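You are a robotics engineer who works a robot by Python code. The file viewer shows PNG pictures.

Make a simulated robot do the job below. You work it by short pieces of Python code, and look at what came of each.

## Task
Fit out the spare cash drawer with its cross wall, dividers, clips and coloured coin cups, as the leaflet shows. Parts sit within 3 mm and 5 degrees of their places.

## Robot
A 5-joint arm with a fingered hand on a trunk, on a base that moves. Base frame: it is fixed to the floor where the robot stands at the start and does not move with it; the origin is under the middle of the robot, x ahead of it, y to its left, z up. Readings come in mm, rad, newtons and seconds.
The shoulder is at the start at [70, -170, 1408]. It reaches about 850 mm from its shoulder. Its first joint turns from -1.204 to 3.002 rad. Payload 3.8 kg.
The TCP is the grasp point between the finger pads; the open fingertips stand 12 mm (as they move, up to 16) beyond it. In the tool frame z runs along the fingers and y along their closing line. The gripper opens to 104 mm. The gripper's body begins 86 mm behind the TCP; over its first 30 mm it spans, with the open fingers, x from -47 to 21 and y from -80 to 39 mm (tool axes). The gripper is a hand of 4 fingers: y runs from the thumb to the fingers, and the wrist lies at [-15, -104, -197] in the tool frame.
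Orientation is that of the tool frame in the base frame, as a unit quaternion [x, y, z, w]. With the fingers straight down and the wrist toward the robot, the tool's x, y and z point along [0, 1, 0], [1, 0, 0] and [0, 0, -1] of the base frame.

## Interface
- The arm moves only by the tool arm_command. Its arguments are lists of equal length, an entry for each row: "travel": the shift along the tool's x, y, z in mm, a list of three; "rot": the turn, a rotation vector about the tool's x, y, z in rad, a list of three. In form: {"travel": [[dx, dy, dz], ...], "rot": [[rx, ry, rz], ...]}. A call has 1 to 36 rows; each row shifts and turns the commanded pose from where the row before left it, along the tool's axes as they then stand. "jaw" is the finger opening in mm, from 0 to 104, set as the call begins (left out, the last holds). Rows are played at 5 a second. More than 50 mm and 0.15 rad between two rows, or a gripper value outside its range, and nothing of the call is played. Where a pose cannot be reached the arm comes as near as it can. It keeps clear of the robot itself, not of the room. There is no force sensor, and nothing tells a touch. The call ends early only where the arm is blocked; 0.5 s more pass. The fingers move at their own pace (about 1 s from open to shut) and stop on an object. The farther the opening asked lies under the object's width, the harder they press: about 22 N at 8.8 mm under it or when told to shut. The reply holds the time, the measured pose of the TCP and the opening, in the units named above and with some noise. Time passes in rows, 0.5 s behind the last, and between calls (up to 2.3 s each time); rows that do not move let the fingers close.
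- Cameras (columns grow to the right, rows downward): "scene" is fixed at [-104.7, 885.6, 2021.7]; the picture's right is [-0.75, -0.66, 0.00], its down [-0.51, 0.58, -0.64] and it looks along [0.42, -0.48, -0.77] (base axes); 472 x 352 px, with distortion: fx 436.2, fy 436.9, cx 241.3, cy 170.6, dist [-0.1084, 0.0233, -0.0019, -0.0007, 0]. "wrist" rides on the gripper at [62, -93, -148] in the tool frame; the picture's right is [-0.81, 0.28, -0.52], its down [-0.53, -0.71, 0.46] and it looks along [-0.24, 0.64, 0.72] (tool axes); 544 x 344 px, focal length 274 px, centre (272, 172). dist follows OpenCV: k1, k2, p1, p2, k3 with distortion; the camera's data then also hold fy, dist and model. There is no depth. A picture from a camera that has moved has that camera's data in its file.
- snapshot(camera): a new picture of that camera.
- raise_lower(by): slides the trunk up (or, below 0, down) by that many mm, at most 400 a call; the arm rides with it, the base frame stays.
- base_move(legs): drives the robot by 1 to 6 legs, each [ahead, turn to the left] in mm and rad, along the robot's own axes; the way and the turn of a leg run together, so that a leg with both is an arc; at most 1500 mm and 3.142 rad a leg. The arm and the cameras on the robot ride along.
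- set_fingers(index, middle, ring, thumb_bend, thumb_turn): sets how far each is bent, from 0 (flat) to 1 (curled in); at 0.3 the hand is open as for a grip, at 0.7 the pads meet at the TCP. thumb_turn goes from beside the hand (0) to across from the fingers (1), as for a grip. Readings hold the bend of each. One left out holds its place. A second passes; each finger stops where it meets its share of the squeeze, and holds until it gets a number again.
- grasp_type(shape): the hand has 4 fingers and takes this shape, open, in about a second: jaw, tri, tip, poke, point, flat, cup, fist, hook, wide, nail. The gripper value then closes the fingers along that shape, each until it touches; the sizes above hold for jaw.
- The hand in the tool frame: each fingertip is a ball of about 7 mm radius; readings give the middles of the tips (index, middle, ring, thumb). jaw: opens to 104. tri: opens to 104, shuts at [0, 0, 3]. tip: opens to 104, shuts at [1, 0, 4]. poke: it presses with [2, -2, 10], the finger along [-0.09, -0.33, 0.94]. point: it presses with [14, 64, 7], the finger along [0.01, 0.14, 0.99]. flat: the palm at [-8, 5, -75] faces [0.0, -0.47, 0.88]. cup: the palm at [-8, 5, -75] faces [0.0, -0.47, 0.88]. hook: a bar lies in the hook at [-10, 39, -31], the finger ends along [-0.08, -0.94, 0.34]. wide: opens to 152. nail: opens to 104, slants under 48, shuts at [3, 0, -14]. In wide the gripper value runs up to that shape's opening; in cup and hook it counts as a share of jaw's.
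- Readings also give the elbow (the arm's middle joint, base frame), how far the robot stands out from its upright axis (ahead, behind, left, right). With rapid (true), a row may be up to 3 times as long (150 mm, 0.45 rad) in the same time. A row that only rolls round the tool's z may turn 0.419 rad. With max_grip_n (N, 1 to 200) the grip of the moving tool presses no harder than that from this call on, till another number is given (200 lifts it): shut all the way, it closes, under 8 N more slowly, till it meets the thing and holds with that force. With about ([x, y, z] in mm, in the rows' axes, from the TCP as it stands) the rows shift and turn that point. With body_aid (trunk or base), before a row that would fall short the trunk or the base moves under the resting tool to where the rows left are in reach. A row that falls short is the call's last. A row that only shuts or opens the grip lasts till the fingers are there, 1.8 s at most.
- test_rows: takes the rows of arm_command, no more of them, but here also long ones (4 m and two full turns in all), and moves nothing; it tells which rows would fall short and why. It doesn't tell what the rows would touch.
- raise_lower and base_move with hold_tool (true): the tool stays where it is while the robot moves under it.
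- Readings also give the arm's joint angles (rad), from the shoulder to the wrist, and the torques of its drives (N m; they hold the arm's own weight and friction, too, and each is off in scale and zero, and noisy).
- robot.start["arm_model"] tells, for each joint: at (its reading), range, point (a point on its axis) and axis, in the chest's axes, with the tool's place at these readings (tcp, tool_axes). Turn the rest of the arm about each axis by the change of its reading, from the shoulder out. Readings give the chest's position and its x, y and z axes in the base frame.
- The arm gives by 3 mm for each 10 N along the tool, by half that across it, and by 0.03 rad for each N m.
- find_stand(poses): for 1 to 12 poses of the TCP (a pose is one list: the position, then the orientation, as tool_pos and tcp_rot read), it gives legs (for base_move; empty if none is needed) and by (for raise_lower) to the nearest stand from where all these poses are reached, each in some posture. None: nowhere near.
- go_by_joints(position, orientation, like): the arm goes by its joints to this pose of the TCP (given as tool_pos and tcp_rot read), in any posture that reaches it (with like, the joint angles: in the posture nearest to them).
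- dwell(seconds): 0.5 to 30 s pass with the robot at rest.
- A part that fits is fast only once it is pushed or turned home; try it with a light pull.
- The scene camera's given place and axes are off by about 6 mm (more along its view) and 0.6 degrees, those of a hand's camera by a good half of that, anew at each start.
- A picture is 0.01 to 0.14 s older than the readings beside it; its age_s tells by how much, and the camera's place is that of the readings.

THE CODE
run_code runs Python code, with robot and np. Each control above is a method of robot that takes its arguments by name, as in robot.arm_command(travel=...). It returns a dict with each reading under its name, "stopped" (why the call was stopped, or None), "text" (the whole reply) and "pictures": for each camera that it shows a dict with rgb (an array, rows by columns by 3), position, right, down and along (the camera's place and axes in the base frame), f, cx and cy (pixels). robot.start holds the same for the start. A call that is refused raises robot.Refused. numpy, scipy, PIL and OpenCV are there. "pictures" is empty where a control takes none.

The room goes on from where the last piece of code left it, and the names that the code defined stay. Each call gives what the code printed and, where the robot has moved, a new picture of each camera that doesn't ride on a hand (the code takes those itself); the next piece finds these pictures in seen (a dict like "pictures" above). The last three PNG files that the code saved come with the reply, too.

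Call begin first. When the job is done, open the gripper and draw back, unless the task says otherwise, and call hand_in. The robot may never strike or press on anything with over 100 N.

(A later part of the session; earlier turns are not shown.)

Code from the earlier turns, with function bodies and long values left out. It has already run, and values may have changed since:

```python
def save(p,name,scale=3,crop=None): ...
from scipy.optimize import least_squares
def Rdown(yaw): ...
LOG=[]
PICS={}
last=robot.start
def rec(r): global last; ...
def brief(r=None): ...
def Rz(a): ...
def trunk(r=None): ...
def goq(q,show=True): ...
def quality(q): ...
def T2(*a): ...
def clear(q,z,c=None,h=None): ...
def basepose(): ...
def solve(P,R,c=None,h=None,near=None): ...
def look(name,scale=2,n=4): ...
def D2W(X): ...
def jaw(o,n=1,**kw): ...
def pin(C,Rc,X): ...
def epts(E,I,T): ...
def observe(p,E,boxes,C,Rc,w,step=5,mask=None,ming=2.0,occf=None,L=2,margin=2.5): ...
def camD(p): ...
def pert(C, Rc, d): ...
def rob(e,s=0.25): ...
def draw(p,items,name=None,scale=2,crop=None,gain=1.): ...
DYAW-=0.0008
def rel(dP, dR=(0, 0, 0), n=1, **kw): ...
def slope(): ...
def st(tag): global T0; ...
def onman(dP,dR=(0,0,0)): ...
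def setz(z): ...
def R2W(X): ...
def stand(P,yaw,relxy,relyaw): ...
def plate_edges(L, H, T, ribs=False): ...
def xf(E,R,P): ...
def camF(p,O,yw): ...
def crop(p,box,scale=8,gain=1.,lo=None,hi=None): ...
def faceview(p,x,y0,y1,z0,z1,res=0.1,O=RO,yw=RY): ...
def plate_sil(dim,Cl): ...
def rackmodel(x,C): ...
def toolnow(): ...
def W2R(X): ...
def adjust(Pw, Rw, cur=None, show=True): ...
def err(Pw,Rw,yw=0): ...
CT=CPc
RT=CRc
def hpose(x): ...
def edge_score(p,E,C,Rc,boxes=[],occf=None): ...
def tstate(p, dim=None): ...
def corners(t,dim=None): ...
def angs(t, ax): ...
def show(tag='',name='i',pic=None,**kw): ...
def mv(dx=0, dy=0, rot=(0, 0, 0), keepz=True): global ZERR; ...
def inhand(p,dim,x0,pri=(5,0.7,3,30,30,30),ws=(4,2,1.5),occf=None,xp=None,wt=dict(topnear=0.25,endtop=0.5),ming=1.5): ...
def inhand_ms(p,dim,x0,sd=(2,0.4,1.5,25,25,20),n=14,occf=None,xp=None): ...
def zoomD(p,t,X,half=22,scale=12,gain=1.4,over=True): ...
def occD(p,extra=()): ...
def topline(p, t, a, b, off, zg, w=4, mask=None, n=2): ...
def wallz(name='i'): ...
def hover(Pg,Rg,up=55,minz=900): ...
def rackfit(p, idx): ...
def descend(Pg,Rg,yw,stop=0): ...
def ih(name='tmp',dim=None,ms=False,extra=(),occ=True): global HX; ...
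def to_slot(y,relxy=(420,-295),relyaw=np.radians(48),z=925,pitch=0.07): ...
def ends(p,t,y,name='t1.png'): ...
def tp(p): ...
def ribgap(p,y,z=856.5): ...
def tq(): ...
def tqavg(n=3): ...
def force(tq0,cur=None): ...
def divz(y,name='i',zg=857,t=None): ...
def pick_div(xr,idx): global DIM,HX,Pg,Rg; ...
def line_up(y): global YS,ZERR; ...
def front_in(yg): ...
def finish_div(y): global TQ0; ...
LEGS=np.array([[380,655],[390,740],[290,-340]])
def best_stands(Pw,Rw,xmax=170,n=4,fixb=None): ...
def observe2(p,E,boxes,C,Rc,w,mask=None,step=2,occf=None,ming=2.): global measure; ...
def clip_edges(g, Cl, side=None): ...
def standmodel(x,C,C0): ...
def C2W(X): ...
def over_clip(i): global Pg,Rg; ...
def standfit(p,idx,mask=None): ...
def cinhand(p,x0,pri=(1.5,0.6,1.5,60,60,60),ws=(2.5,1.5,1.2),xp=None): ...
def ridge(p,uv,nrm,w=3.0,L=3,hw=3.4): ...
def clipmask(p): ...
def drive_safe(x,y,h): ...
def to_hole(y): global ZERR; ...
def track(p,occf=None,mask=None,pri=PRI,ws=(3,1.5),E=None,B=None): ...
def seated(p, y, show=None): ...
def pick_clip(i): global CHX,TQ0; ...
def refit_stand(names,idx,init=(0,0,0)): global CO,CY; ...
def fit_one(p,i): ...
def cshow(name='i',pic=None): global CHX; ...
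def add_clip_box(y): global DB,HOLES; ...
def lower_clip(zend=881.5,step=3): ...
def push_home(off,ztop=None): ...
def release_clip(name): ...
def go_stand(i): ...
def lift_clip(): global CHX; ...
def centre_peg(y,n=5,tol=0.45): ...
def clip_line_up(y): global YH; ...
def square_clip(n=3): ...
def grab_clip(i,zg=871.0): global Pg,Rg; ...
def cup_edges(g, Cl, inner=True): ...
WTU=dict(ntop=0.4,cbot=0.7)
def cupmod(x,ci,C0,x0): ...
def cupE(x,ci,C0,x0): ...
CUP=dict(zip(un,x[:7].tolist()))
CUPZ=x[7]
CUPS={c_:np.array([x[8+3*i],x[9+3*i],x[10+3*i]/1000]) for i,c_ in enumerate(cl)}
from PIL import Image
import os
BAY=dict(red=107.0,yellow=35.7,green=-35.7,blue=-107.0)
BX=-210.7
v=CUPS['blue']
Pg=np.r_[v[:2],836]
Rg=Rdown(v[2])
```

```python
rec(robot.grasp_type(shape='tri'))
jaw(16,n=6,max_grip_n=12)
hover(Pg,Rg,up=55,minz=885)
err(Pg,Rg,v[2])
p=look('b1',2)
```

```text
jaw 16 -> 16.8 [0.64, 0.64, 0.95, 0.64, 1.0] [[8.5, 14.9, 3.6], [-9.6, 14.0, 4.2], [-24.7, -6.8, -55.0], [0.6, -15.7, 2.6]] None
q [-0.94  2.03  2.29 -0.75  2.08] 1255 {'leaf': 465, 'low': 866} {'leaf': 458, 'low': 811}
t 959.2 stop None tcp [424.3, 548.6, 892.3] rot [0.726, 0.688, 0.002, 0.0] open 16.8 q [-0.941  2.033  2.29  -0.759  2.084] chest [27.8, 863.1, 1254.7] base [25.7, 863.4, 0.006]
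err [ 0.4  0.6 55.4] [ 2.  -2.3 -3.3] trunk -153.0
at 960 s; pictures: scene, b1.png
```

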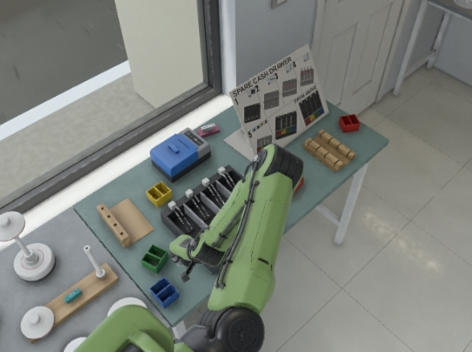

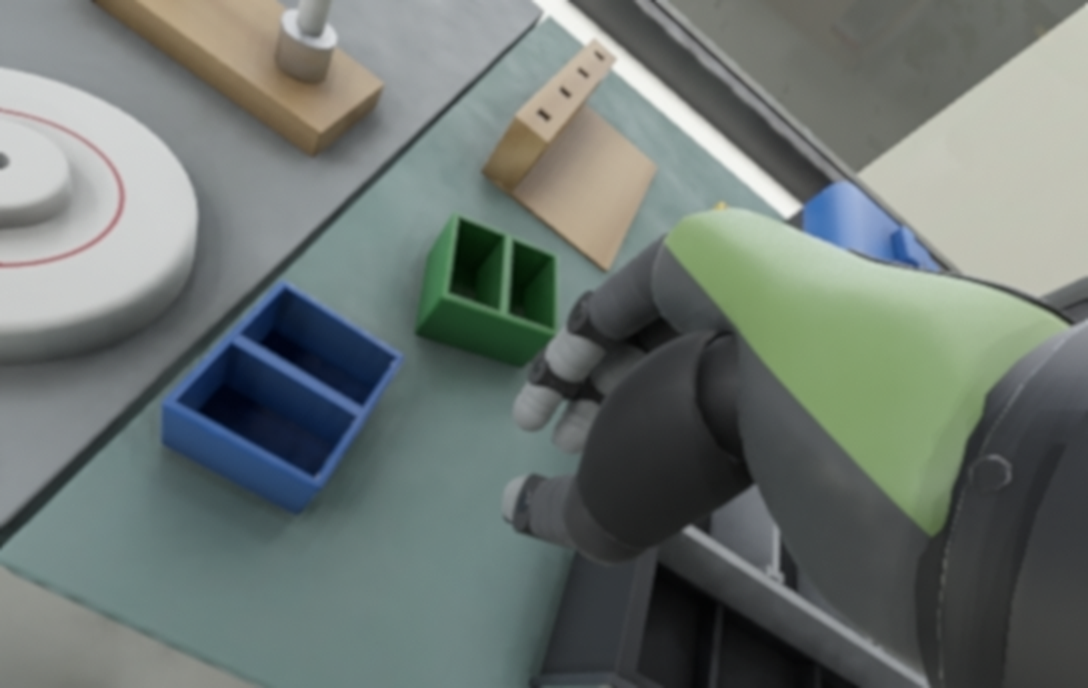

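```python
def camW(p): return np.array(p['position']),np.array([p['right'],p['down'],p['along']])
def cupfit(p,x0,zt=None,ws=(3,2,1.5),shape=False,mask=None,boxes=[],zsd=1.0,inner=True):
    # standing cup: x,y,yaw,top z
    C,Rc=camW(p);zt=CUPZ if zt is None else zt
    keys=['A','B','Ab','Bb','H','t','c'] if shape else []
    x=np.r_[x0[:3],zt,[CUP[k] for k in keys]];xs=x.copy()
    sd=np.r_[5,5,.2,zsd,[1.5]*len(keys)]
    def model(x,Cl):
        g=dict(CUP);g.update(zip(keys,x[4:]));return xf(cup_edges(g,Cl,inner),Rz(x[2]-np.pi/2),np.r_[x[:2],x[3]])
    Cl=Rz(x[2]-np.pi/2).T@(C-np.r_[x[:2],x[3]])
    for w in ws:
        E=model(x,Cl);I,T,uv,nr,g=observe(p,E,boxes,C,Rc,w,step=2,mask=mask,L=1.5);g=g*np.array([WTU.get(E[j][2],1) for j in I])
        o=least_squares(lambda x:np.r_[rob(((pin(C,Rc,epts(model(x,Cl),I,T)[0])[0]-uv)*nr).sum(1))*g*.5,(x-xs)/sd],x,max_nfev=20);x=o.x
    E=model(x,Cl);e=((pin(C,Rc,epts(E,I,T)[0])[0]-uv)*nr).sum(1)
    print('cup',x[:2].round(1),'yaw %.3f top %.1f'%(x[2],x[3]),dict(zip(keys,x[4:].round(1))),len(e),'med %.2f'%np.median(np.abs(e)))
    return x,[('E',(E,C,Rc),(255,0,0)),('pts',uv,(255,255,0))]
x,it=cupfit(p,CUPS['blue'],ws=(3,1.5,1.2))
x2,it2=cupfit(p,x,ws=(1.2,1.0),shape=True,zsd=0.3)
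draw(p,it2,'f1.png',8,crop=(70,130,215,265),gain=1.5)
draw(p,[],'f2.png',8,crop=(70,130,215,265),gain=1.5)
```

```text
numpy/_core/fromnumeric.py:3860: RuntimeWarning: Mean of empty slice.
  return _methods._mean(a, axis=axis, dtype=dtype,
numpy/_core/_methods.py:144: RuntimeWarning: invalid value encountered in scalar divide
  ret = ret.dtype.type(ret / rcount)
cup [422.9 547.2] yaw -0.051 top 840.6 {} 0 med nan
cup [422.9 547.2] yaw -0.051 top 840.6 {'A': np.float64(28.2), 'B': np.float64(32.3), 'Ab': np.float64(28.2), 'Bb': np.float64(32.3), 'H': np.float64(38.7), 't': np.float64(2.7), 'c': np.float64(2.3)} 0 med nan
at 960 s; pictures: f1.png, f2.png
```

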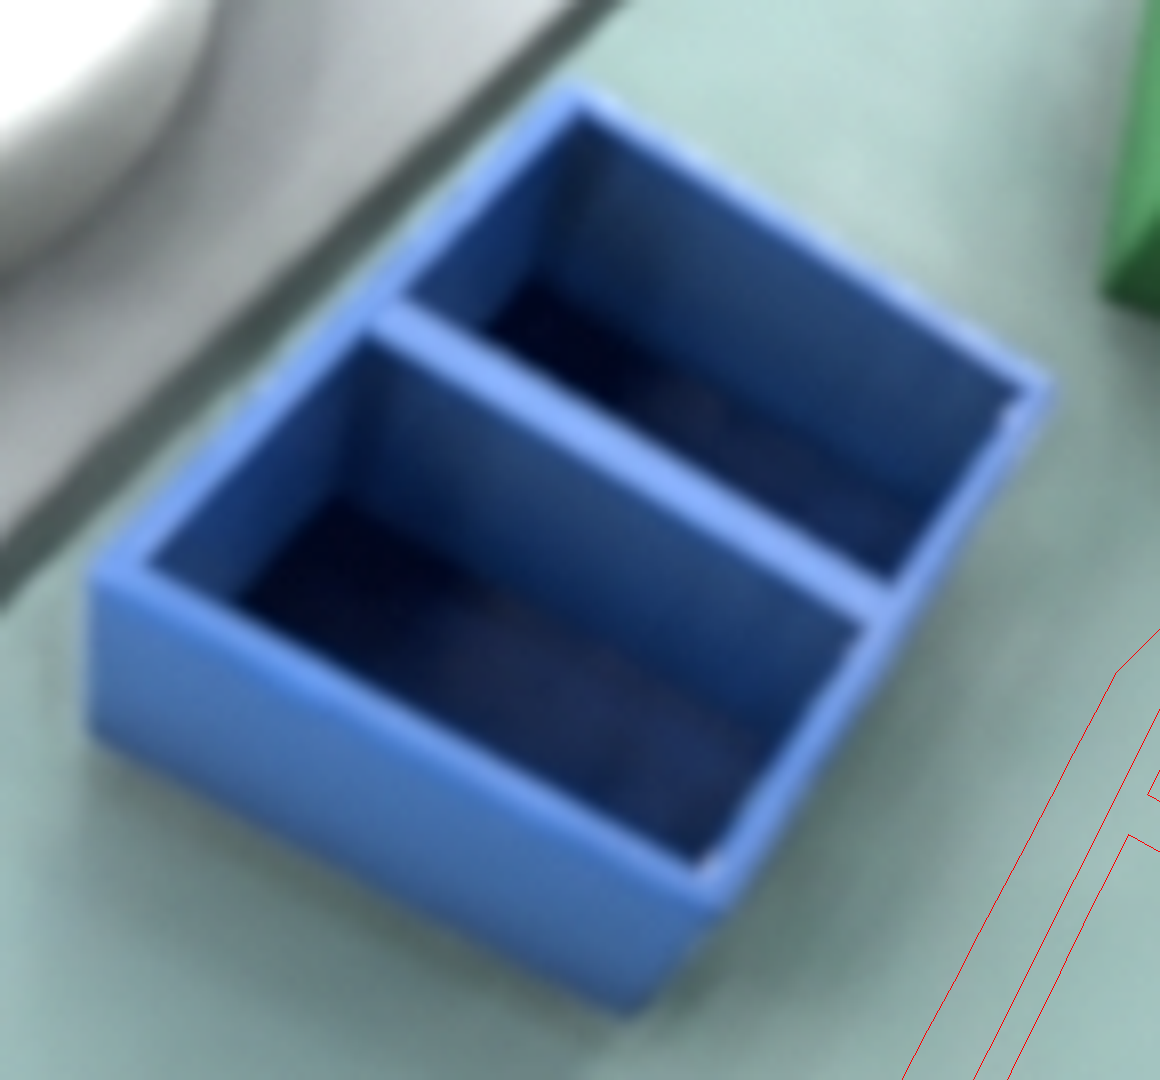

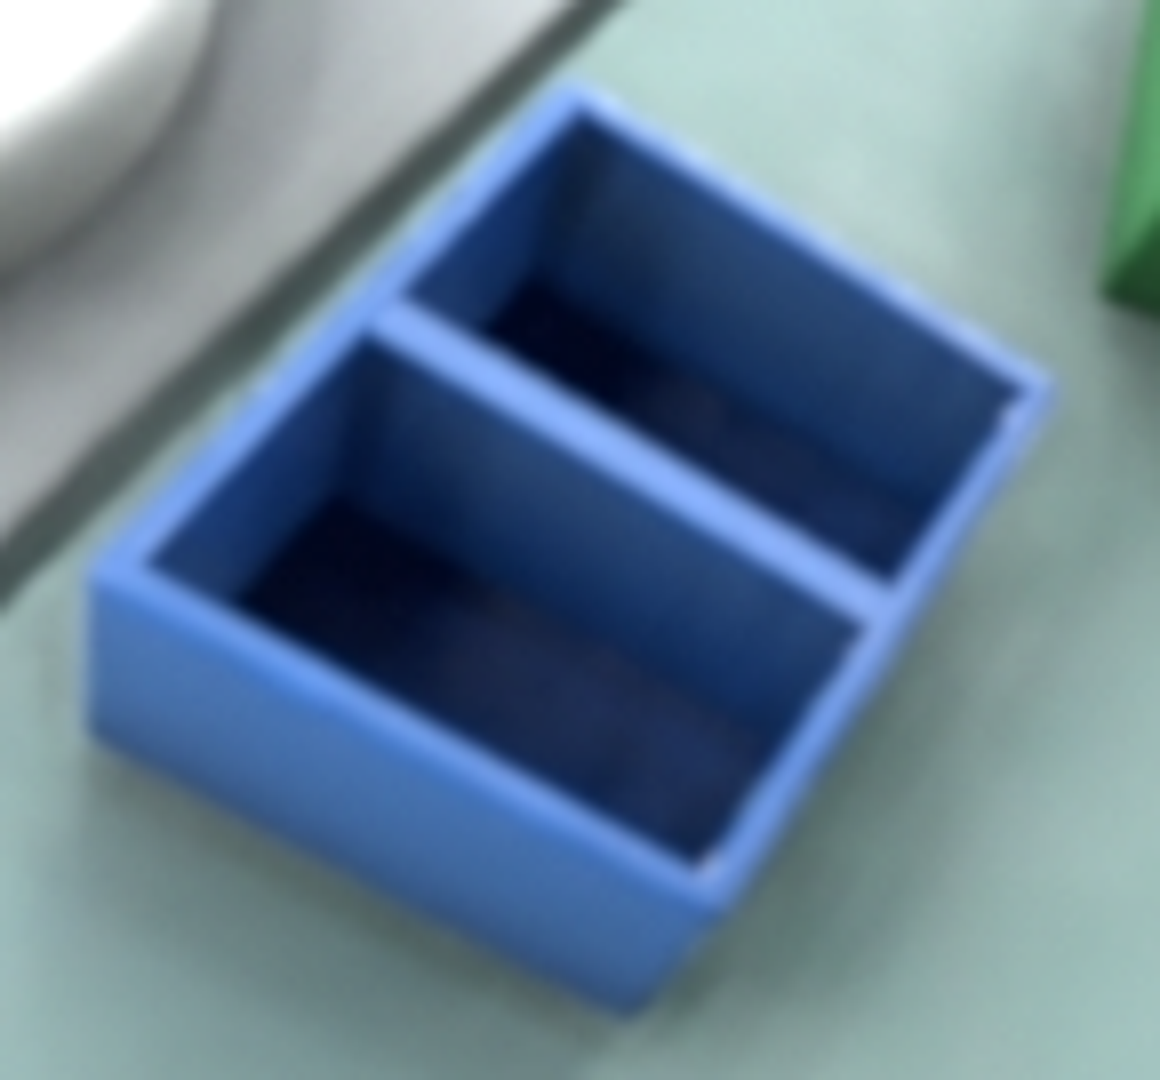

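```python
def backz(p,uv,z):
    C,Rc=camW(p);d=Rc.T@np.r_[(np.array(uv,float)-[271.5,171.5])/273.5,1];return C+d*(z-C[2])/d[2]
print(camW(p), p['tool'])
for nm,uv in dict(b_c=(297,376),b1=(283,283),b2=(402,354),b3=(320,487),b4=(164,402),g_c=(505,272),g1=(455,215),g4=(444,295)).items():
    print(nm,backz(p,np.array(uv)/2-.25,840.5).round(1))
print('e3',[backz(PICS['e3'],np.array(uv)/2-.25,840.5).round(1) for uv in((108,585),(250,325))])
T2('b1',(283,283),'e3',(113,472));T2('b1',(402,354),'e3',(242,542));T2('b1',(455,215),'e3',(204,258))
print(D2W([0,142,858]),D2W([-242,142,858]))
```

```text
(array([ 333.584,  614.683, 1040.77 ]), array([[ 0.236, -0.825,  0.513],
       [-0.735, -0.497, -0.462],
       [ 0.636, -0.268, -0.724]])) (array([[ 0.054,  0.999,  0.003],
       [ 0.999, -0.054,  0.002],
       [ 0.002,  0.002, -1.   ]]), array([422.866, 547.176, 890.996]))
b_c [432.7 629.8 840.5]
b1 [465.8 654.  840.5]
b2 [463.4 599.8 840.5]
b3 [399.5 603.  840.5]
b4 [403.5 659.3 840.5]
g_c [538.5 573.1 840.5]
g1 [554.6 609.6 840.5]
g4 [503.5 595.6 840.5]
e3 [array([422.4, 547.7, 840.5]), array([537.9, 571.8, 840.5])]
[461.2 614.6 834.1] [(40.3, 32.3), (-48.7, -31.1)]
[465.2 558.5 822.8] [(34.0, 28.7), (-38.0, -31.1)]
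[558.5 609.6 837.1] [(-0.0, -0.1), (0.0, 0.1)]
[623.605 452.647 858.   ] [382.518 473.645 858.   ]
at 960 s; pictures: none, as the robot has not moved
```

```python
for l in LOG[-9:]:
    print({k:(np.round(l[k],3).tolist() if not isinstance(l[k],(str,type(None),dict)) else l[k]) for k in l if k in('time','t','tool_pos','opening','stopped','chest position','joint angles','elbow','joint torques')})
print(last['text'])
im=Image.fromarray(seen['scene']['rgb']).resize((1416,1056),Image.LANCZOS);im.save('sc2.png')
```

```text
{'stopped': None, 't': 951.5, 'tool_pos': [494.1, 450.7, 943.3], 'opening': 35.7, 'joint angles': [-0.925, 2.026, 0.0, 1.855, 0.0, -0.293, 2.037], 'joint torques': [8.84, 7.79, 0.09, -1.51, 0.06, -0.18, 0.1], 'elbow': [240.7, 389.3, 1380.2], 'chest position': [27.8, 862.1, 1311.8]}
{'stopped': None, 't': 952.2, 'tool_pos': [492.7, 451.1, 950.0], 'opening': 35.7, 'joint angles': [-0.925, 2.025, 0.0, 1.852, 0.0, -0.283, 2.028], 'joint torques': [8.85, 7.19, 0.07, -1.19, 0.07, -0.33, 0.03], 'elbow': [235.5, 388.7, 1385.0], 'chest position': [27.7, 862.8, 1319.3]}
{'stopped': None, 't': 952.8, 'tool_pos': [492.7, 451.2, 949.7], 'opening': 35.7, 'joint angles': [-0.925, 2.025, 0.0, 1.852, 0.0, -0.283, 2.028], 'joint torques': [9.28, 7.65, 0.09, -1.39, 0.06, -0.26, 0.06], 'elbow': [241.2, 388.0, 1383.9], 'chest position': [27.9, 862.8, 1319.1]}
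{'stopped': None, 't': 953.7, 'tool_pos': [492.8, 451.0, 949.7], 'opening': 93.4, 'joint angles': [-0.925, 2.025, 0.0, 1.852, 0.0, -0.283, 2.028], 'joint torques': [8.8, 7.51, 0.06, -1.63, 0.09, -0.16, 0.05], 'elbow': [240.0, 390.7, 1383.4], 'chest position': [27.9, 862.8, 1319.1]}
{'stopped': None, 't': 956.5, 'tool_pos': [492.7, 450.9, 949.6], 'opening': 16.8, 'joint angles': [-0.925, 2.025, 0.0, 1.85, 0.0, -0.281, 2.028], 'joint torques': [9.34, 7.28, 0.05, -1.4, 0.07, -0.26, 0.07], 'elbow': [240.0, 390.7, 1383.4], 'chest position': [27.9, 862.8, 1319.1]}
{'stopped': None, 't': 958.0, 'tool_pos': [422.4, 547.3, 955.2], 'opening': 16.8, 'joint angles': [-0.937, 2.023, 0.0, 2.288, 0.0, -0.752, 2.065], 'joint torques': [7.55, 6.52, 0.1, 0.37, 0.07, -0.2, 0.11], 'elbow': [238.9, 388.8, 1381.9], 'chest position': [27.9, 862.7, 1319.1]}
{'stopped': None, 't': 959.2, 'tool_pos': [424.3, 548.6, 892.3], 'opening': 16.8, 'joint angles': [-0.941, 2.033, 0.0, 2.29, 0.0, -0.759, 2.084], 'joint torques': [8.33, 5.58, 0.09, 0.29, 0.06, -0.2, 0.02], 'elbow': [241.2, 392.0, 1320.4], 'chest position': [27.8, 863.1, 1254.7]}
{'stopped': None, 't': 959.9, 'tool_pos': [424.2, 548.1, 891.9], 'opening': 16.8, 'joint angles': [-0.941, 2.03, 0.0, 2.288, 0.0, -0.757, 2.08], 'joint torques': [8.43, 5.6, 0.12, 0.38, 0.08, -0.21, 0.02], 'elbow': [239.8, 388.6, 1317.9], 'chest position': [27.8, 863.0, 1254.8]}
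{'stopped': None, 't': 960.5, 'tool_pos': [422.9, 547.0, 890.9], 'opening': 16.8, 'joint angles': [-0.941, 2.03, 0.0, 2.288, 0.0, -0.757, 2.08], 'joint torques': [8.21, 6.21, 0.05, 0.6, 0.07, -0.29, 0.06], 'elbow': [239.8, 388.6, 1317.9], 'chest position': [27.7, 862.8, 1254.7]}
t: 960.5
tool_pos: [422.9, 547.0, 890.9]
tcp_rot: [0.726, 0.688, 0.002, 0.0]
opening: 16.8
shape: tri
bend: [0.64, 0.64, 0.95, 0.64, 1.0]
fingertips: [[8.5, 14.9, 3.6], [-9.6, 14.0, 4.2], [-24.7, -6.8, -55.0], [0.6, -15.7, 2.6]]
joint angles: [-0.941, 2.03, 0.0, 2.288, 0.0, -0.757, 2.08]
joint torques: [8.21, 6.21, 0.05, 0.6, 0.07, -0.29, 0.06]
elbow: [239.8, 388.6, 1317.9]
trunk travel left (down, up): [-707.0, 233.0]
robot x, y, heading: [25.7, 863.4, 0.006]
stands out: [448.0, 272.0, 309.0, 554.0]
chest position: [27.7, 862.8, 1254.7]
chest axes: [[1.0, 0.0068, 0.0], [-0.0068, 1.0, 0.0003], [0.0, -0.0003, 1.0]]
at 960 s; pictures: sc2.png
```

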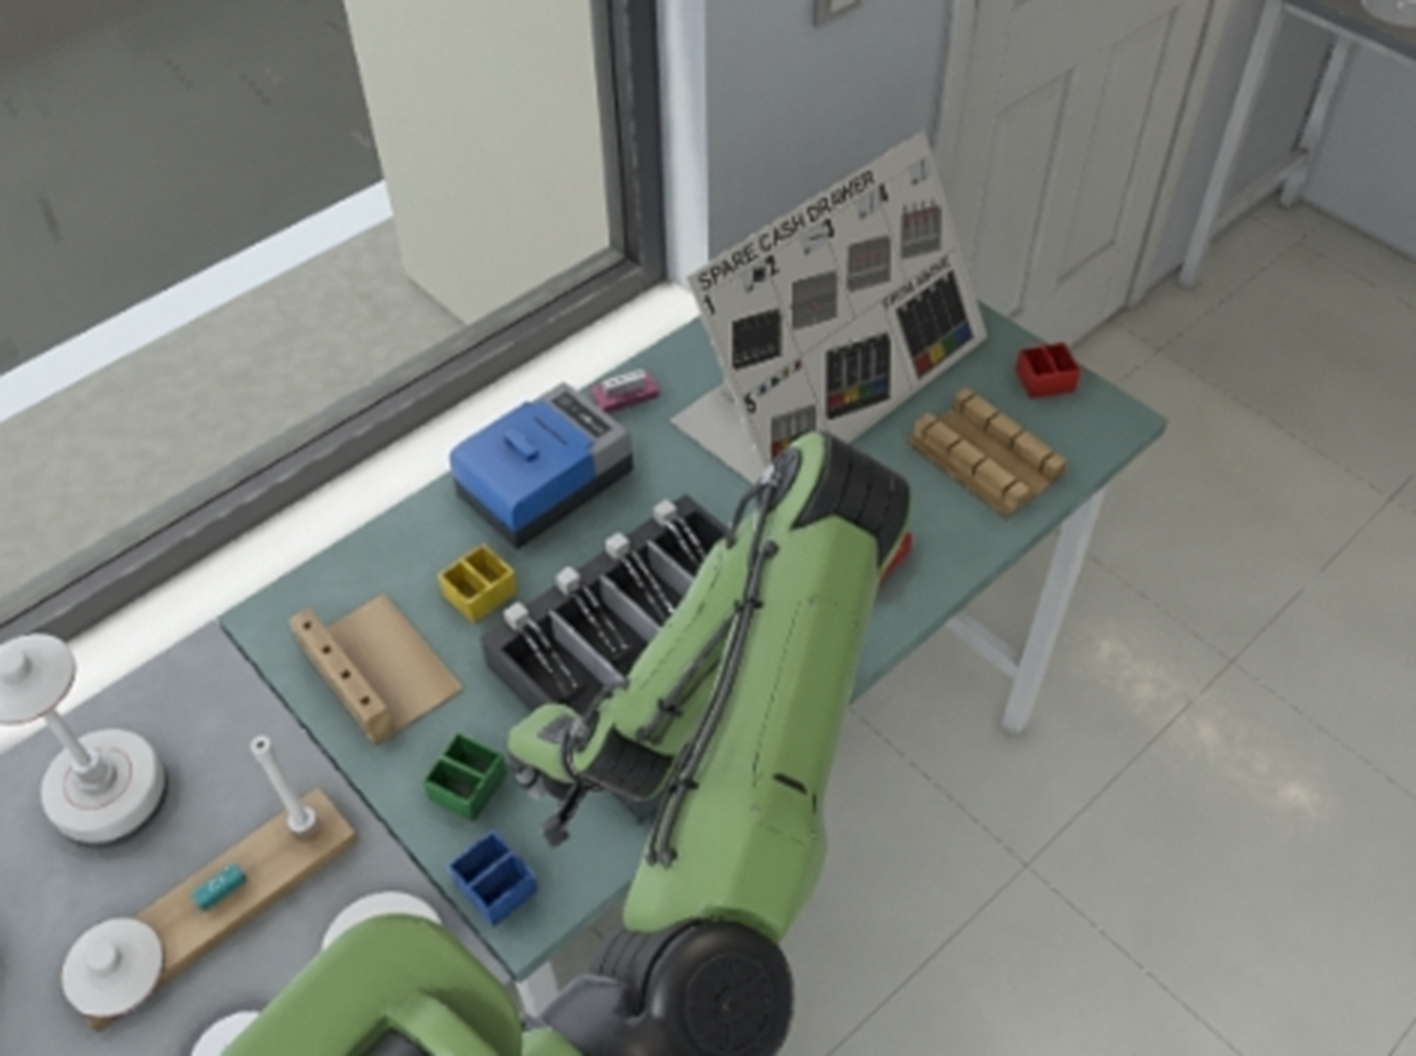

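```python
x,it=cupfit(p,[432.8,629.2,-0.05],ws=(3,1.5,1.2))
x2,it2=cupfit(p,x,ws=(1.2,1.0),shape=True,zsd=0.3)
draw(p,it2,'f1.png',8,crop=(70,130,215,265),gain=1.5)
xg,it=cupfit(p,CUPS['green'],ws=(3,1.5,1.2))
CUPS['blue']=x[:3].copy()
v=CUPS['blue'];Pg=np.r_[v[:2],836];Rg=Rdown(v[2])
for b in [basepose(),(25,940,0.0),(20,950,-0.1),(20,1000,-0.2)]:
    s=solve(Pg,Rg,np.r_[b[:2],0],b[2])
    print(np.round(b,2),None if s is None else (s[0].round(2),round(s[1]),np.round(quality(s[0]),2),clear(s[0],s[1],np.r_[b[:2],0],b[2])))
```

```text
cup [432.6 629.2] yaw -0.070 top 842.0 {} 359 med 0.19
cup [433.3 629.3] yaw -0.071 top 840.6 {'A': np.float64(28.6), 'B': np.float64(32.6), 'Ab': np.float64(27.6), 'Bb': np.float64(32.7), 'H': np.float64(39.5), 't': np.float64(2.9), 'c': np.float64(2.3)} 358 med 0.14
cup [539.2 572.4] yaw 1.848 top 838.4 {} 241 med 0.54
[ 27.7  862.8    0.01] None
[ 25. 940.   0.] (array([-0.95,  2.15,  2.28, -0.76,  2.21]), 1193, array([-0.21, -0.5 , -1.68,  0.05,  0.05,  0.08,  0.2 ]), {'leaf': 536, 'low': 811})
[ 20.  950.   -0.1] (array([-0.91,  2.37,  2.26, -0.66,  2.35]), 1163, array([-0.26, -0.47, -4.99,  0.03,  0.05,  0.08,  0.19]), {'leaf': 536, 'low': 811})
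[  20.  1000.    -0.2] (array([-0.84,  2.41,  2.14, -0.46,  2.31]), 1140, array([-0.53, -0.52, -5.75,  0.03,  0.04,  0.06,  0.15]), {'leaf': 536, 'low': 811})
at 960 s; pictures: f1.png
```

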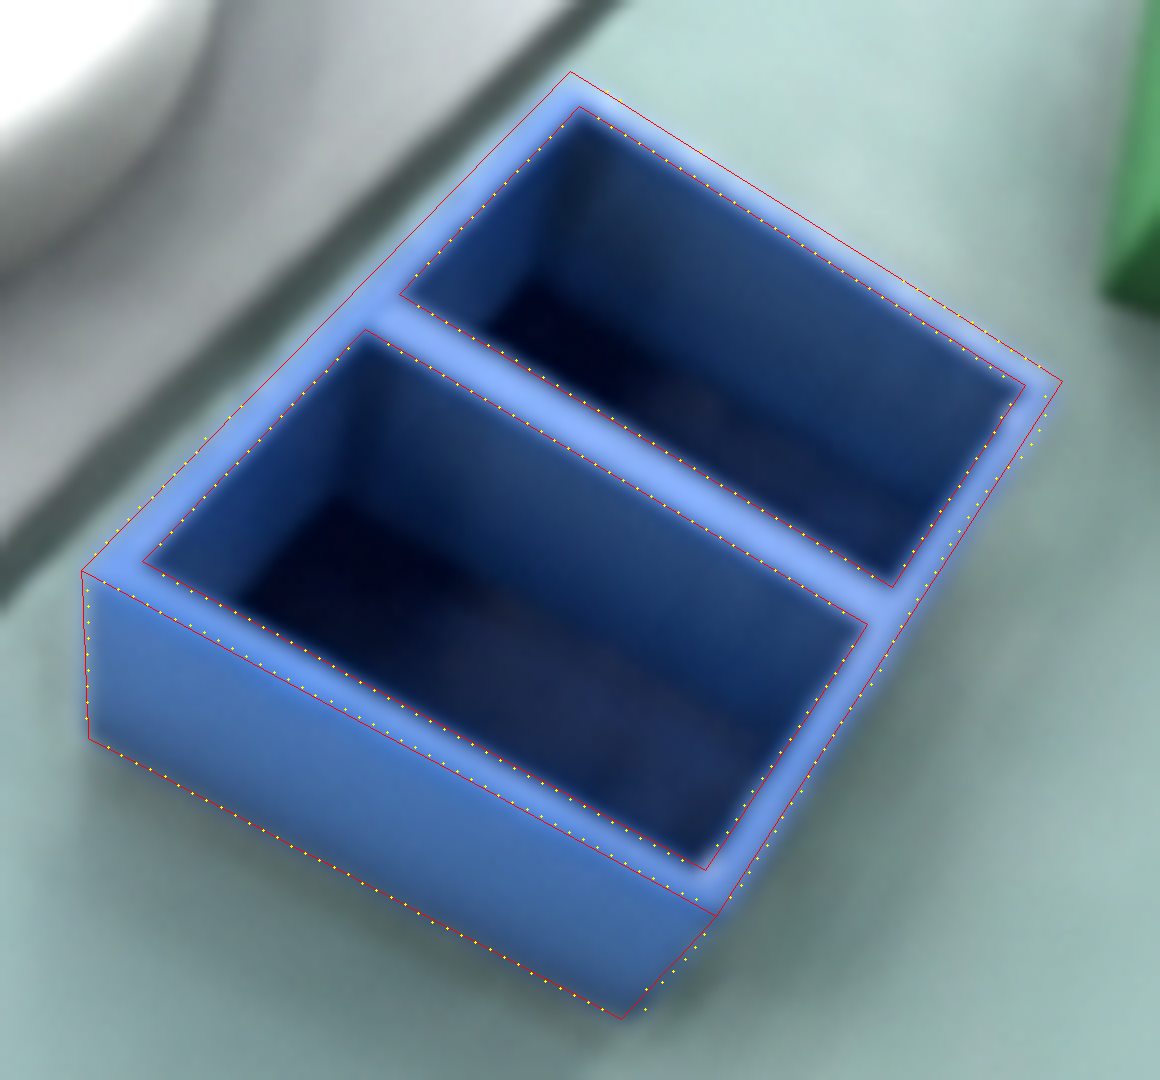

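```python
CUP.update(A=28.4,B=32.5,Ab=28.0,Bb=32.5,t=2.8,c=2.3,H=39.2)
CUPS['blue']=np.array([433.0,629.3,-0.07]);v=CUPS['blue'];Pg=np.r_[v[:2],836];Rg=Rdown(v[2])
setz(1420)
r=rec(robot.base_move(legs=[[0,-0.5],[-175,0],[0,0.48],[145,0]]));brief()
assert not r['stopped']
hover(Pg,Rg,up=50,minz=880)
err(Pg,Rg,v[2])
p=look('b2',2)
x,it=cupfit(p,CUPS['blue'],ws=(4,2,1.2))
```

```text
t 968.5 stop None tcp [407.6, 617.3, 1055.4] rot [0.732, 0.681, 0.001, -0.001] open 16.8 q [-0.939  2.026  2.285 -0.747  2.072] chest [20.2, 944.1, 1419.4] base [19.5, 948.1, -0.025]
q [-0.95  2.21  2.26 -0.72  2.25] 1237 {'leaf': 542, 'low': 861} {'leaf': 536, 'low': 811}
t 972.2 stop None tcp [432.9, 629.4, 885.2] rot [0.732, 0.681, 0.001, -0.001] open 16.8 q [-0.948  2.213  2.257 -0.723  2.257] chest [19.0, 943.8, 1237.0] base [19.5, 948.1, -0.025]
err [-0.   0.3 49.2] [ 3.5 -0.1 -2.4] trunk -171.0
cup [433.5 630.1] yaw -0.072 top 840.7 {} 283 med 0.22
at 973 s; pictures: scene, b2.png
```

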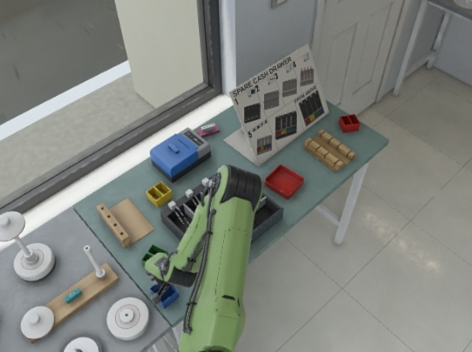

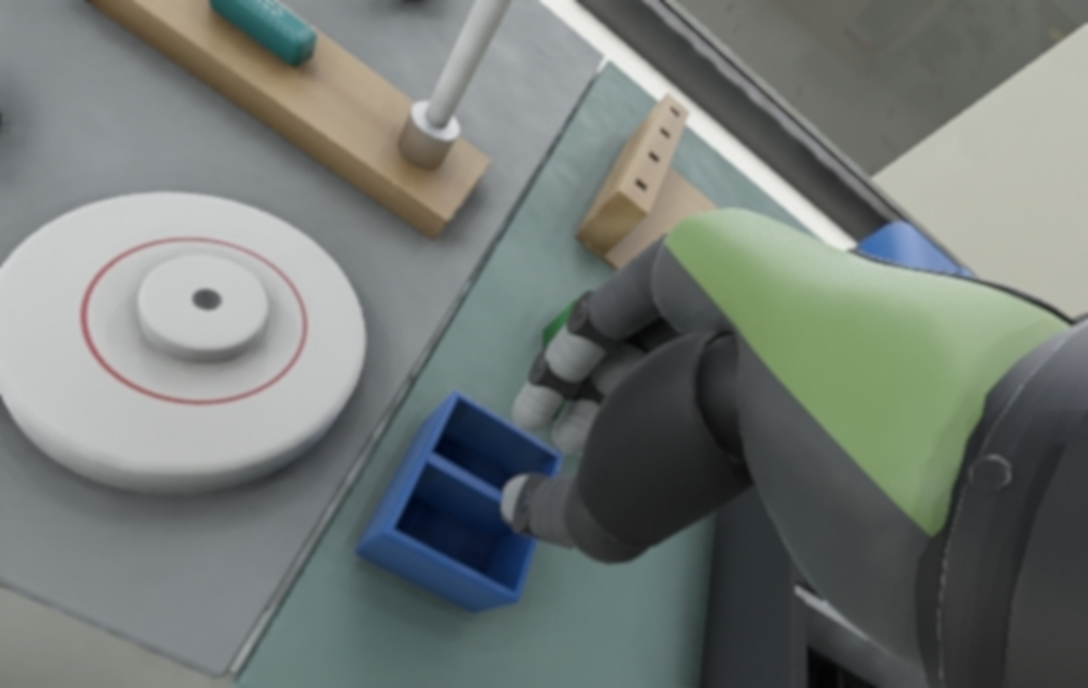

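```python
CUPS['blue']=x[:3].copy();v=CUPS['blue'];Pg=np.r_[v[:2],836];Rg=Rdown(v[2])
jaw(12,n=3)
descend(Pg,Rg,v[2],stop=18)
p=look('b3',0)
x,it=cupfit(p,CUPS['blue'],ws=(3,2,1.2))
R,P=p['tool'];print('cup in tool',(R.T@(np.r_[x[:2],x[3]]-P)).round(1),'off',P[2]-trunk())
draw(p,it,'f1.png',5,crop=(170,130,390,330),gain=1.3)
```

```text
jaw 12 -> 10.5 [0.65, 0.66, 0.95, 0.66, 1.0] [[8.0, 13.1, 4.0], [-9.1, 13.8, 4.5], [-24.7, -6.8, -55.0], [0.0, -13.1, 3.2]] None
err [-0.5 -0.7 49.1] [ 3.5 -0.1 -0.2] trunk -171.0
err [-0.7 -1.  19.1] [ 4.   0.  -0.7] trunk -202.0
cup [433.6 630. ] yaw -0.078 top 841.4 {} 288 med 0.31
cup in tool [ 0.8  0.9 13.7] off 1057.118487766607
at 978 s; pictures: scene, f1.png
```

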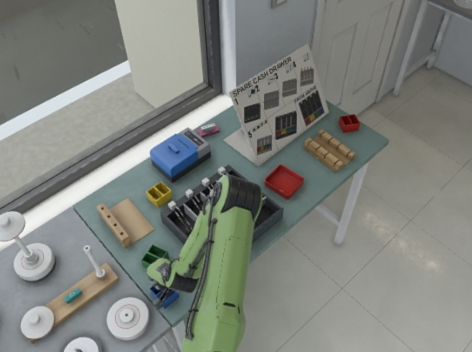

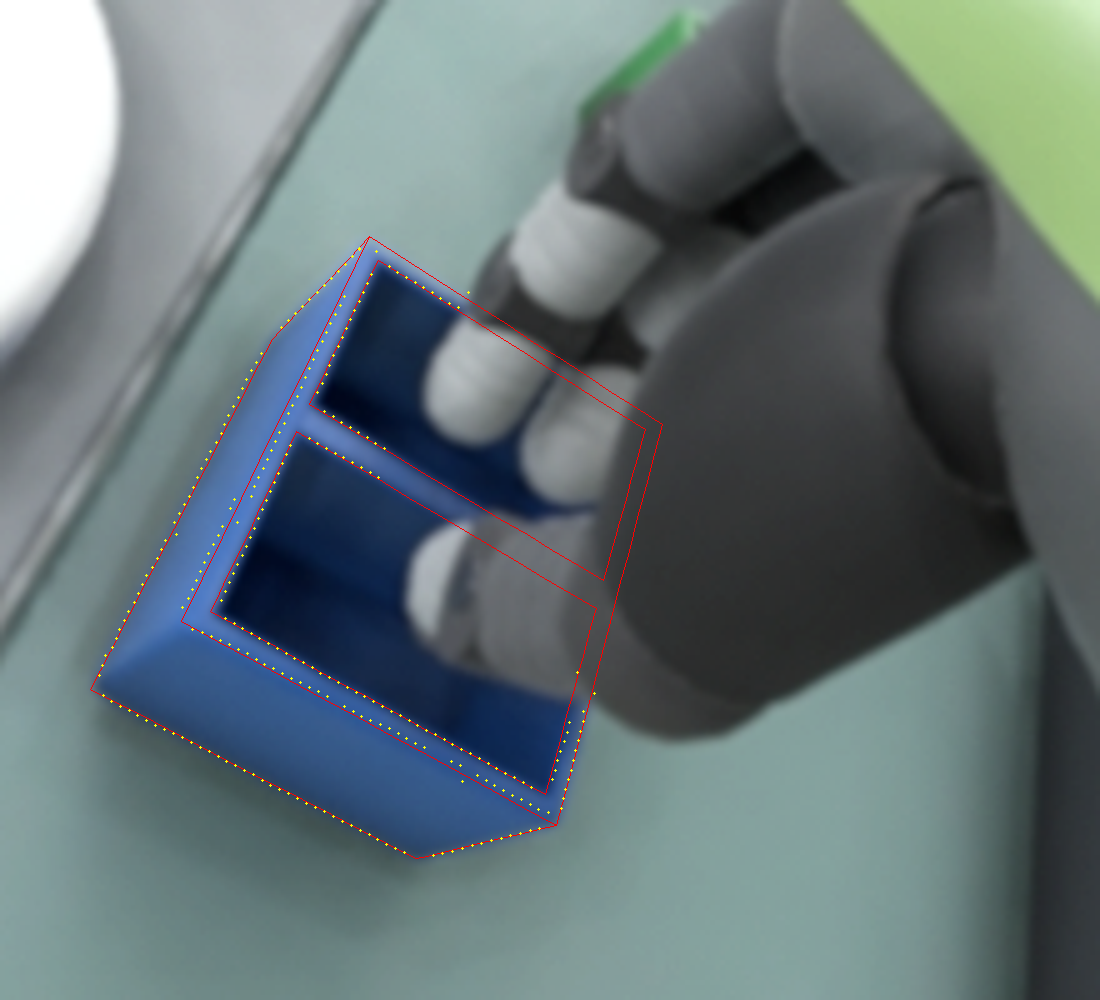

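```python
def cuphand(p,x0,pri=(4,2,4,150,150,150),ws=(3,2,1.2),occf=None,mask=None):
    x=np.array(x0,float);xp=x.copy();pri=np.array(pri,float)
    for w in ws:
        R,P=hpose(x);E0=cup_edges(CUP,R.T@(CT-P))
        model=lambda x:xf(E0,*hpose(x))
        E=model(x);I,T,uv,nr,g=observe(p,E,[],CT,RT,w,step=2,mask=mask,L=1.5,occf=occf);g=g*np.array([WTU.get(E[j][2],1) for j in I])
        o=least_squares(lambda x:np.r_[rob(((pin(CT,RT,epts(model(x),I,T)[0])[0]-uv)*nr).sum(1))*g*.5,(x-xp)/pri],x,max_nfev=20);x=o.x
    E=model(x);e=((pin(CT,RT,epts(E,I,T)[0])[0]-uv)*nr).sum(1)
    p['ih']=dict(x=x,E=E,uv=uv,med=np.median(np.abs(e)),n=len(e),sd=np.sqrt(np.diag(np.linalg.inv(o.jac.T@o.jac))));return p['ih']
WTU['ntop']=0.15
def ushow(name='i',pic='f1',**kw):
    global UX
    p=look(name,0);h=cuphand(p,UX,**kw);UX=h['x']
    print('cup in hand',UX.round(1),'sd',h['sd'].round(1),h['n'],round(h['med'],2),'tool',p['tool'][1].round(1),'off %.1f'%(p['tool'][1][2]-trunk()))
    if pic:draw(p,[('E',(h['E'],CT,RT),(255,0,0)),('pts',h['uv'],(255,255,0))],pic+'.png',4,crop=(170,130,390,344),gain=1.3)
    return p
rec(robot.raise_lower(by=-10))
UX=np.array([0.8,0.9,4,0,0,0.]);p=ushow(pic=None)
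rec(robot.raise_lower(by=-7));UX[2]-=7
p=ushow()
```

```text
cup in hand [ 0.1  0.2  4.4  5.9 11.7  1.2] sd [0.1 0.1 0.3 3.7 3.9 2.5] 276 0.21 tool [434.1 629.5 845. ] off 1057.0
cup in hand [  0.1   1.   -2.7 -33.5  12.5 -37.4] sd [0.1 0.3 0.4 8.7 4.  4. ] 177 0.23 tool [433.3 629.4 837.9] off 1056.9
at 980 s; pictures: scene, f1.png
```

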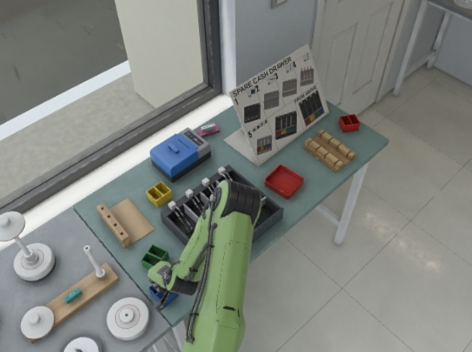

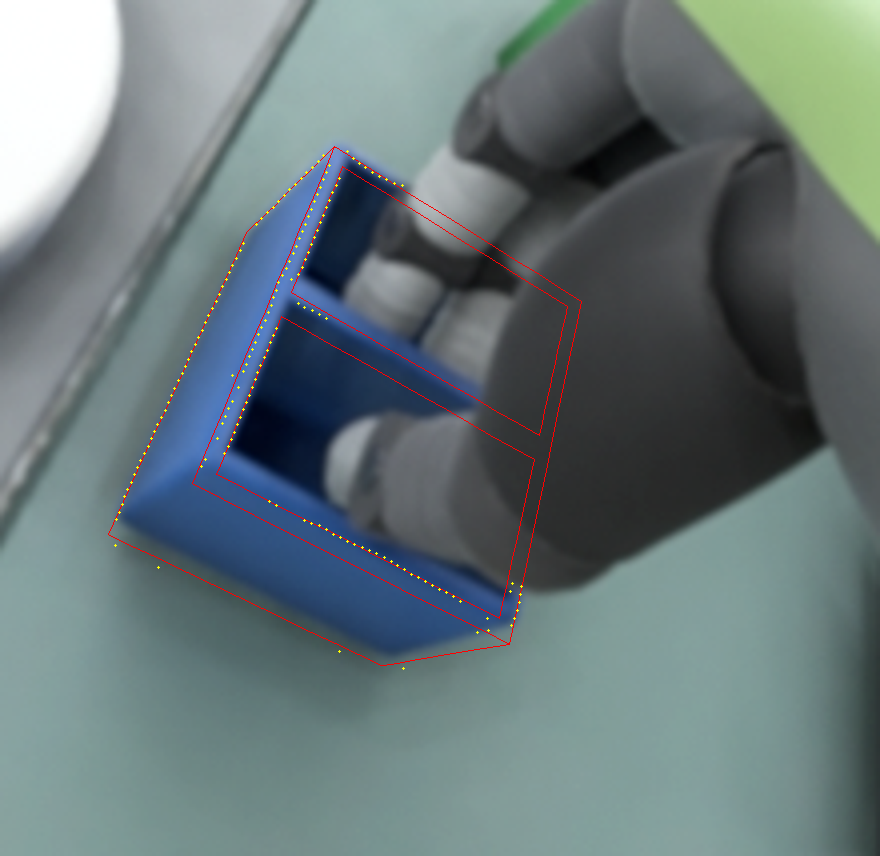

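```python
for x0 in ([0,4,-3,0,0,0],[0,3,-4,50,0,0],[0,5,-3,0,0,-30]):
    h=cuphand(p,x0,ws=(4,3,2,1.2));print(h['x'].round(1),h['n'],round(h['med'],2))
draw(p,[('E',(h['E'],CT,RT),(255,0,0)),('pts',h['uv'],(255,255,0))],'f1.png',6,crop=(185,140,335,310),gain=1.3)
print(last['fingertips'],last['bend'])
```

```text
[ -0.    4.5  -1.9   9.5  12.8 -19.2] 266 0.25
[ -0.    4.5  -2.    8.5  12.5 -18.9] 265 0.24
[ -0.    4.5  -1.9   9.6  12.8 -19.3] 267 0.25
[[8.0, 13.1, 4.0], [-9.1, 13.8, 4.5], [-24.7, -6.8, -55.0], [-0.5, -14.2, 2.8]] [0.65, 0.66, 0.95, 0.66, 1.0]
at 980 s; pictures: f1.png
```

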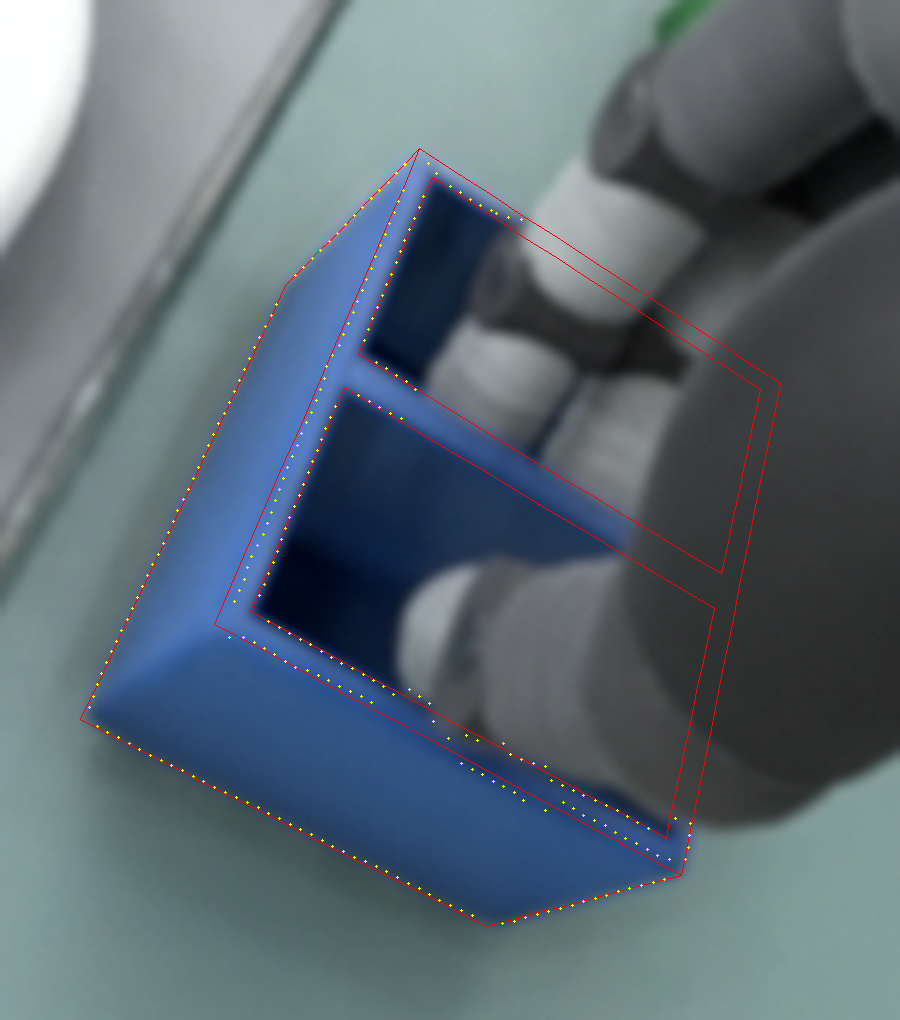

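```python
rec(robot.raise_lower(by=1))
jaw(0,n=6,max_grip_n=12)
UX=np.array([0,1,-1,20,10,-10.]);p=ushow(pic='f1',ws=(4,3,2,1.2))
rec(robot.raise_lower(by=8))
p=ushow(pic='f2',ws=(4,3,2,1.2));print(last['fingertips'],last['opening'])
```

```text
jaw 0 -> 1.6 [0.7, 0.7, 1.0, 0.69, 1.0] [[8.3, 7.1, 4.8], [-9.7, 6.2, 2.9], [-24.9, -6.4, -63.4], [-0.5, -8.2, 2.2]] None
cup in hand [-0.1 -0.4 -2.4 38.5  9.5 17.6] sd [0.1 0.1 0.3 3.6 3.8 2.6] 274 0.2 tool [433.  629.8 839.6] off 1057.6
cup in hand [ 0.  -0.2 -2.5 73.   1.3 23.6] sd [0.1 0.1 0.3 3.4 3.5 2.5] 281 0.19 tool [433.4 629.8 846. ] off 1056.0
[[8.3, 7.1, 4.8], [-9.7, 6.2, 2.9], [-25.1, -4.8, -64.9], [0.2, -6.8, 2.2]] 1.6
at 985 s; pictures: scene, f1.png, f2.png
```

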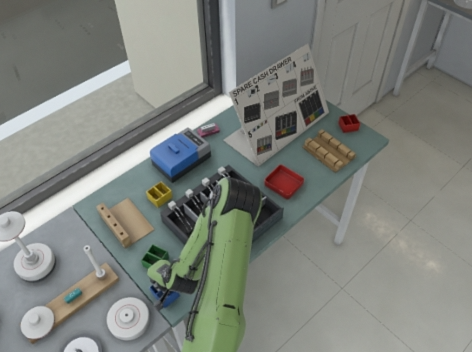

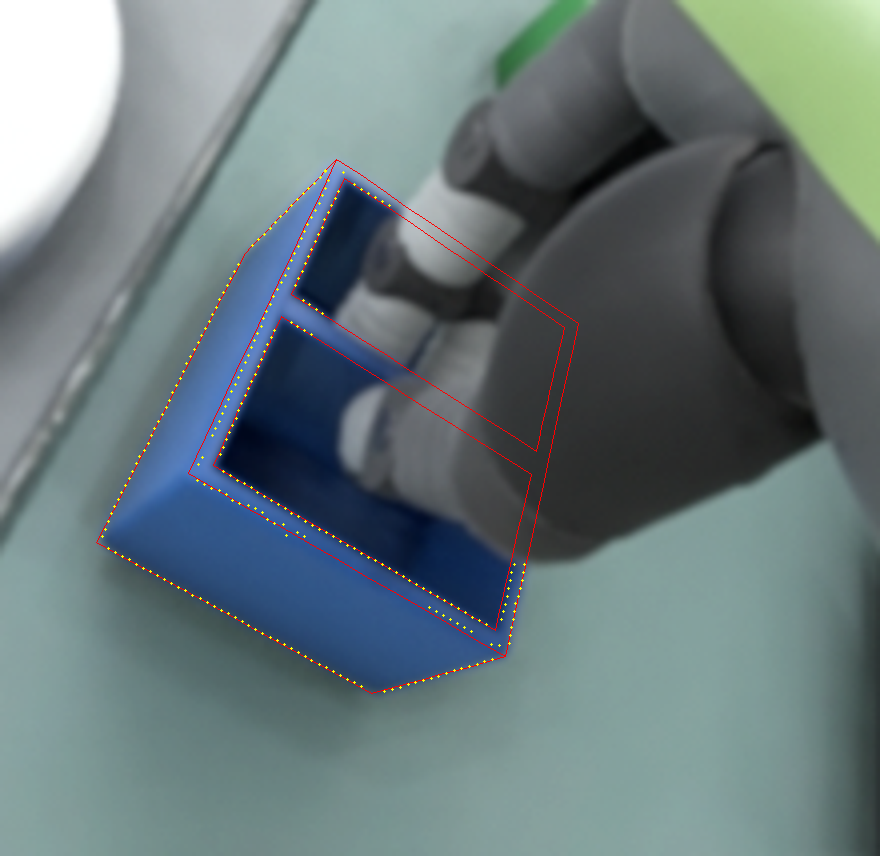

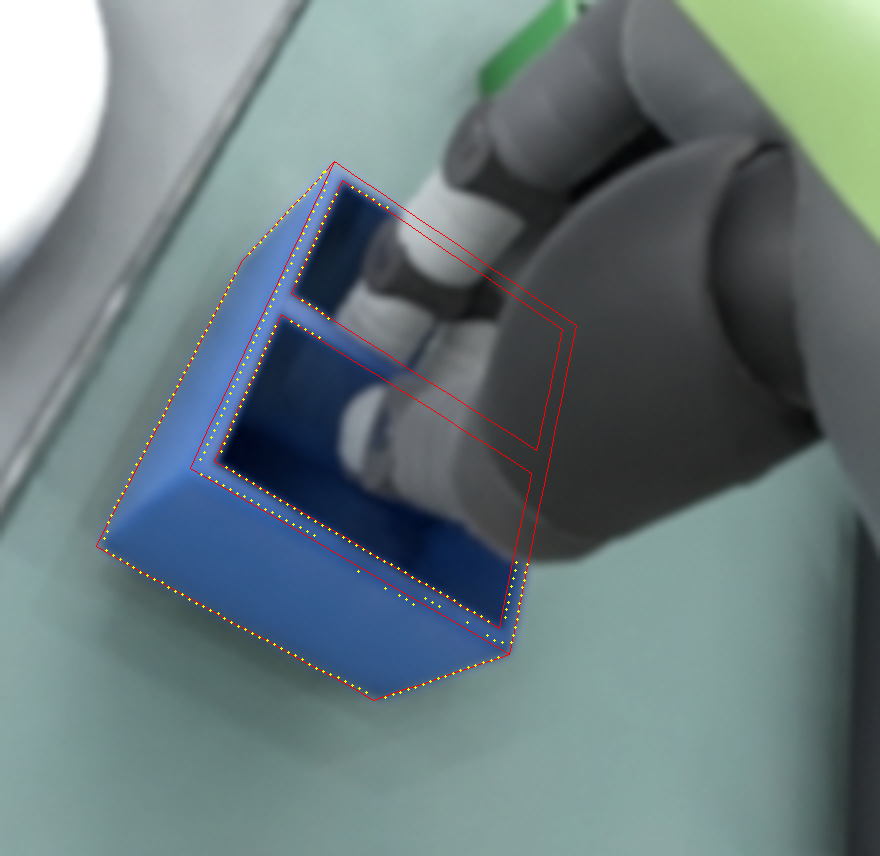

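```python
rec(robot.raise_lower(by=40))
p=ushow(pic=None)
rec(robot.dwell(seconds=3))
p=ushow(pic=None)
def cuptool(y,ztop,dx=0,dy=0):
    R,P=hpose(UX);Rw=Rz(DYAW)@R.T;return D2W([BX+dx,y+dy,ztop])-Rw@P,Rw
Pw,Rw=cuptool(BAY['blue'],870)
o=best_stands(Pw,Rw,n=5)
for c in o[:5]:print(clear(c[2],c[3]-22,np.r_[c[1][:2],0],c[1][2]))
```

```text
cup in hand [ -0.5  -0.3  -2.6  74.   24.9 -16. ] sd [0.1 0.1 0.3 3.  3.2 2.4] 264 0.17 tool [433.4 629.1 886.9] off 1056.9
cup in hand [-0.6 -0.5 -2.8 69.2  5.1 12. ] sd [0.1 0.1 0.3 3.1 3.3 2.4] 273 0.21 tool [433.4 629.2 887. ] off 1057.0
  1.57 [ -64.76 -150.36    1.32] [-0.8   2.07  2.01 -0.32  1.94] 1190 rel 10 475 -350 [-0.8  -0.45 -1.37  0.04  0.03  0.05  0.35]
  1.59 [ -34.37 -132.3     1.32] [-0.81  2.04  2.14 -0.44  1.91] 1196 rel 10 450 -325 [-0.71 -0.59  0.04  0.04  0.03  0.06  0.34]
  1.59 [ -40.54 -156.53    1.32] [-0.79  2.14  2.09 -0.38  2.01] 1178 rel 10 475 -325 [-0.74 -0.53 -1.71  0.04  0.03  0.06  0.36]
  1.64 [-112.49  -42.64    1.15] [-0.8   1.94  1.99 -0.18  1.68] 1209 rel 20 450 -350 [-0.93 -0.47 -0.55  0.04  0.03  0.05  0.35]
  1.66 [ -88.99 -144.19    1.32] [-0.81  2.01  1.94 -0.25  1.88] 1200 rel 10 475 -375 [-0.85 -0.36 -1.33  0.04  0.03  0.05  0.34]
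{'leaf': 192, 'low': 824}
{'leaf': 192, 'low': 824}
{'leaf': 192, 'low': 824}
{'leaf': 192, 'low': 824}
{'leaf': 192, 'low': 824}
at 990 s; pictures: scene
```

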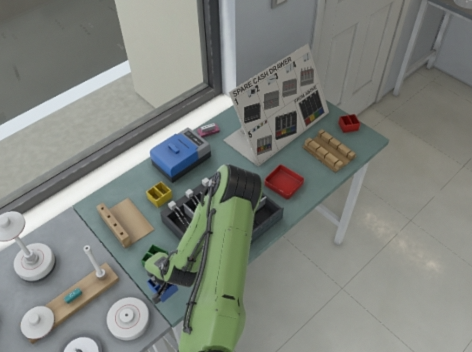

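```python
def to_bay(name,relxy=(450,-320),relyaw=np.radians(18),ztop=945):
    Pw,Rw=cuptool(BAY[name],ztop)
    sb=stand(Pw,DYAW+np.pi/2,relxy,relyaw);print('stand',np.round(sb,2))
    q,zc=solve(Pw,Rw,np.r_[sb[:2],0],sb[2]);print(q.round(2),round(zc),clear(q,zc-95,np.r_[sb[:2],0],sb[2]),np.round(quality(q),2))
    setz(1470);drive_safe(*sb)
    q,zc=solve(Pw,Rw);goq(q,False);setz(zc);brief()
UX[3:]=[71,12,0]
to_bay('blue')
p=ushow(pic=None);save(p,'w.png',2)
```

```text
stand [-78.64 -65.77   1.17]
[-0.78  2.01  2.1  -0.32  1.78] 1268 {'leaf': 193, 'low': 827} [-0.86 -0.62 -0.02  0.04  0.03  0.05  0.37]
legs [[0.0, 1.49], [-1014.69, 0.0], [0.0, -0.3]] -> [-68.8   -73.6     1.174] None
t 1007.4 stop None tcp [391.9, 224.5, 942.1] rot [0.044, 0.998, 0.035, 0.007] open 1.8 q [-0.771  2.059  2.135 -0.346  1.827] chest [-69.3, -73.4, 1259.9] base [-67.9, -71.6, 1.179]
cup in hand [-0.2 -0.6 -3.9 81.2 14.5  1. ] sd [0.1 0.1 0.2 3.3 3.5 2.6] 297 0.25 tool [391.4 224.8 943.1] off 1091.1
at 1008 s; pictures: scene, w.png
```

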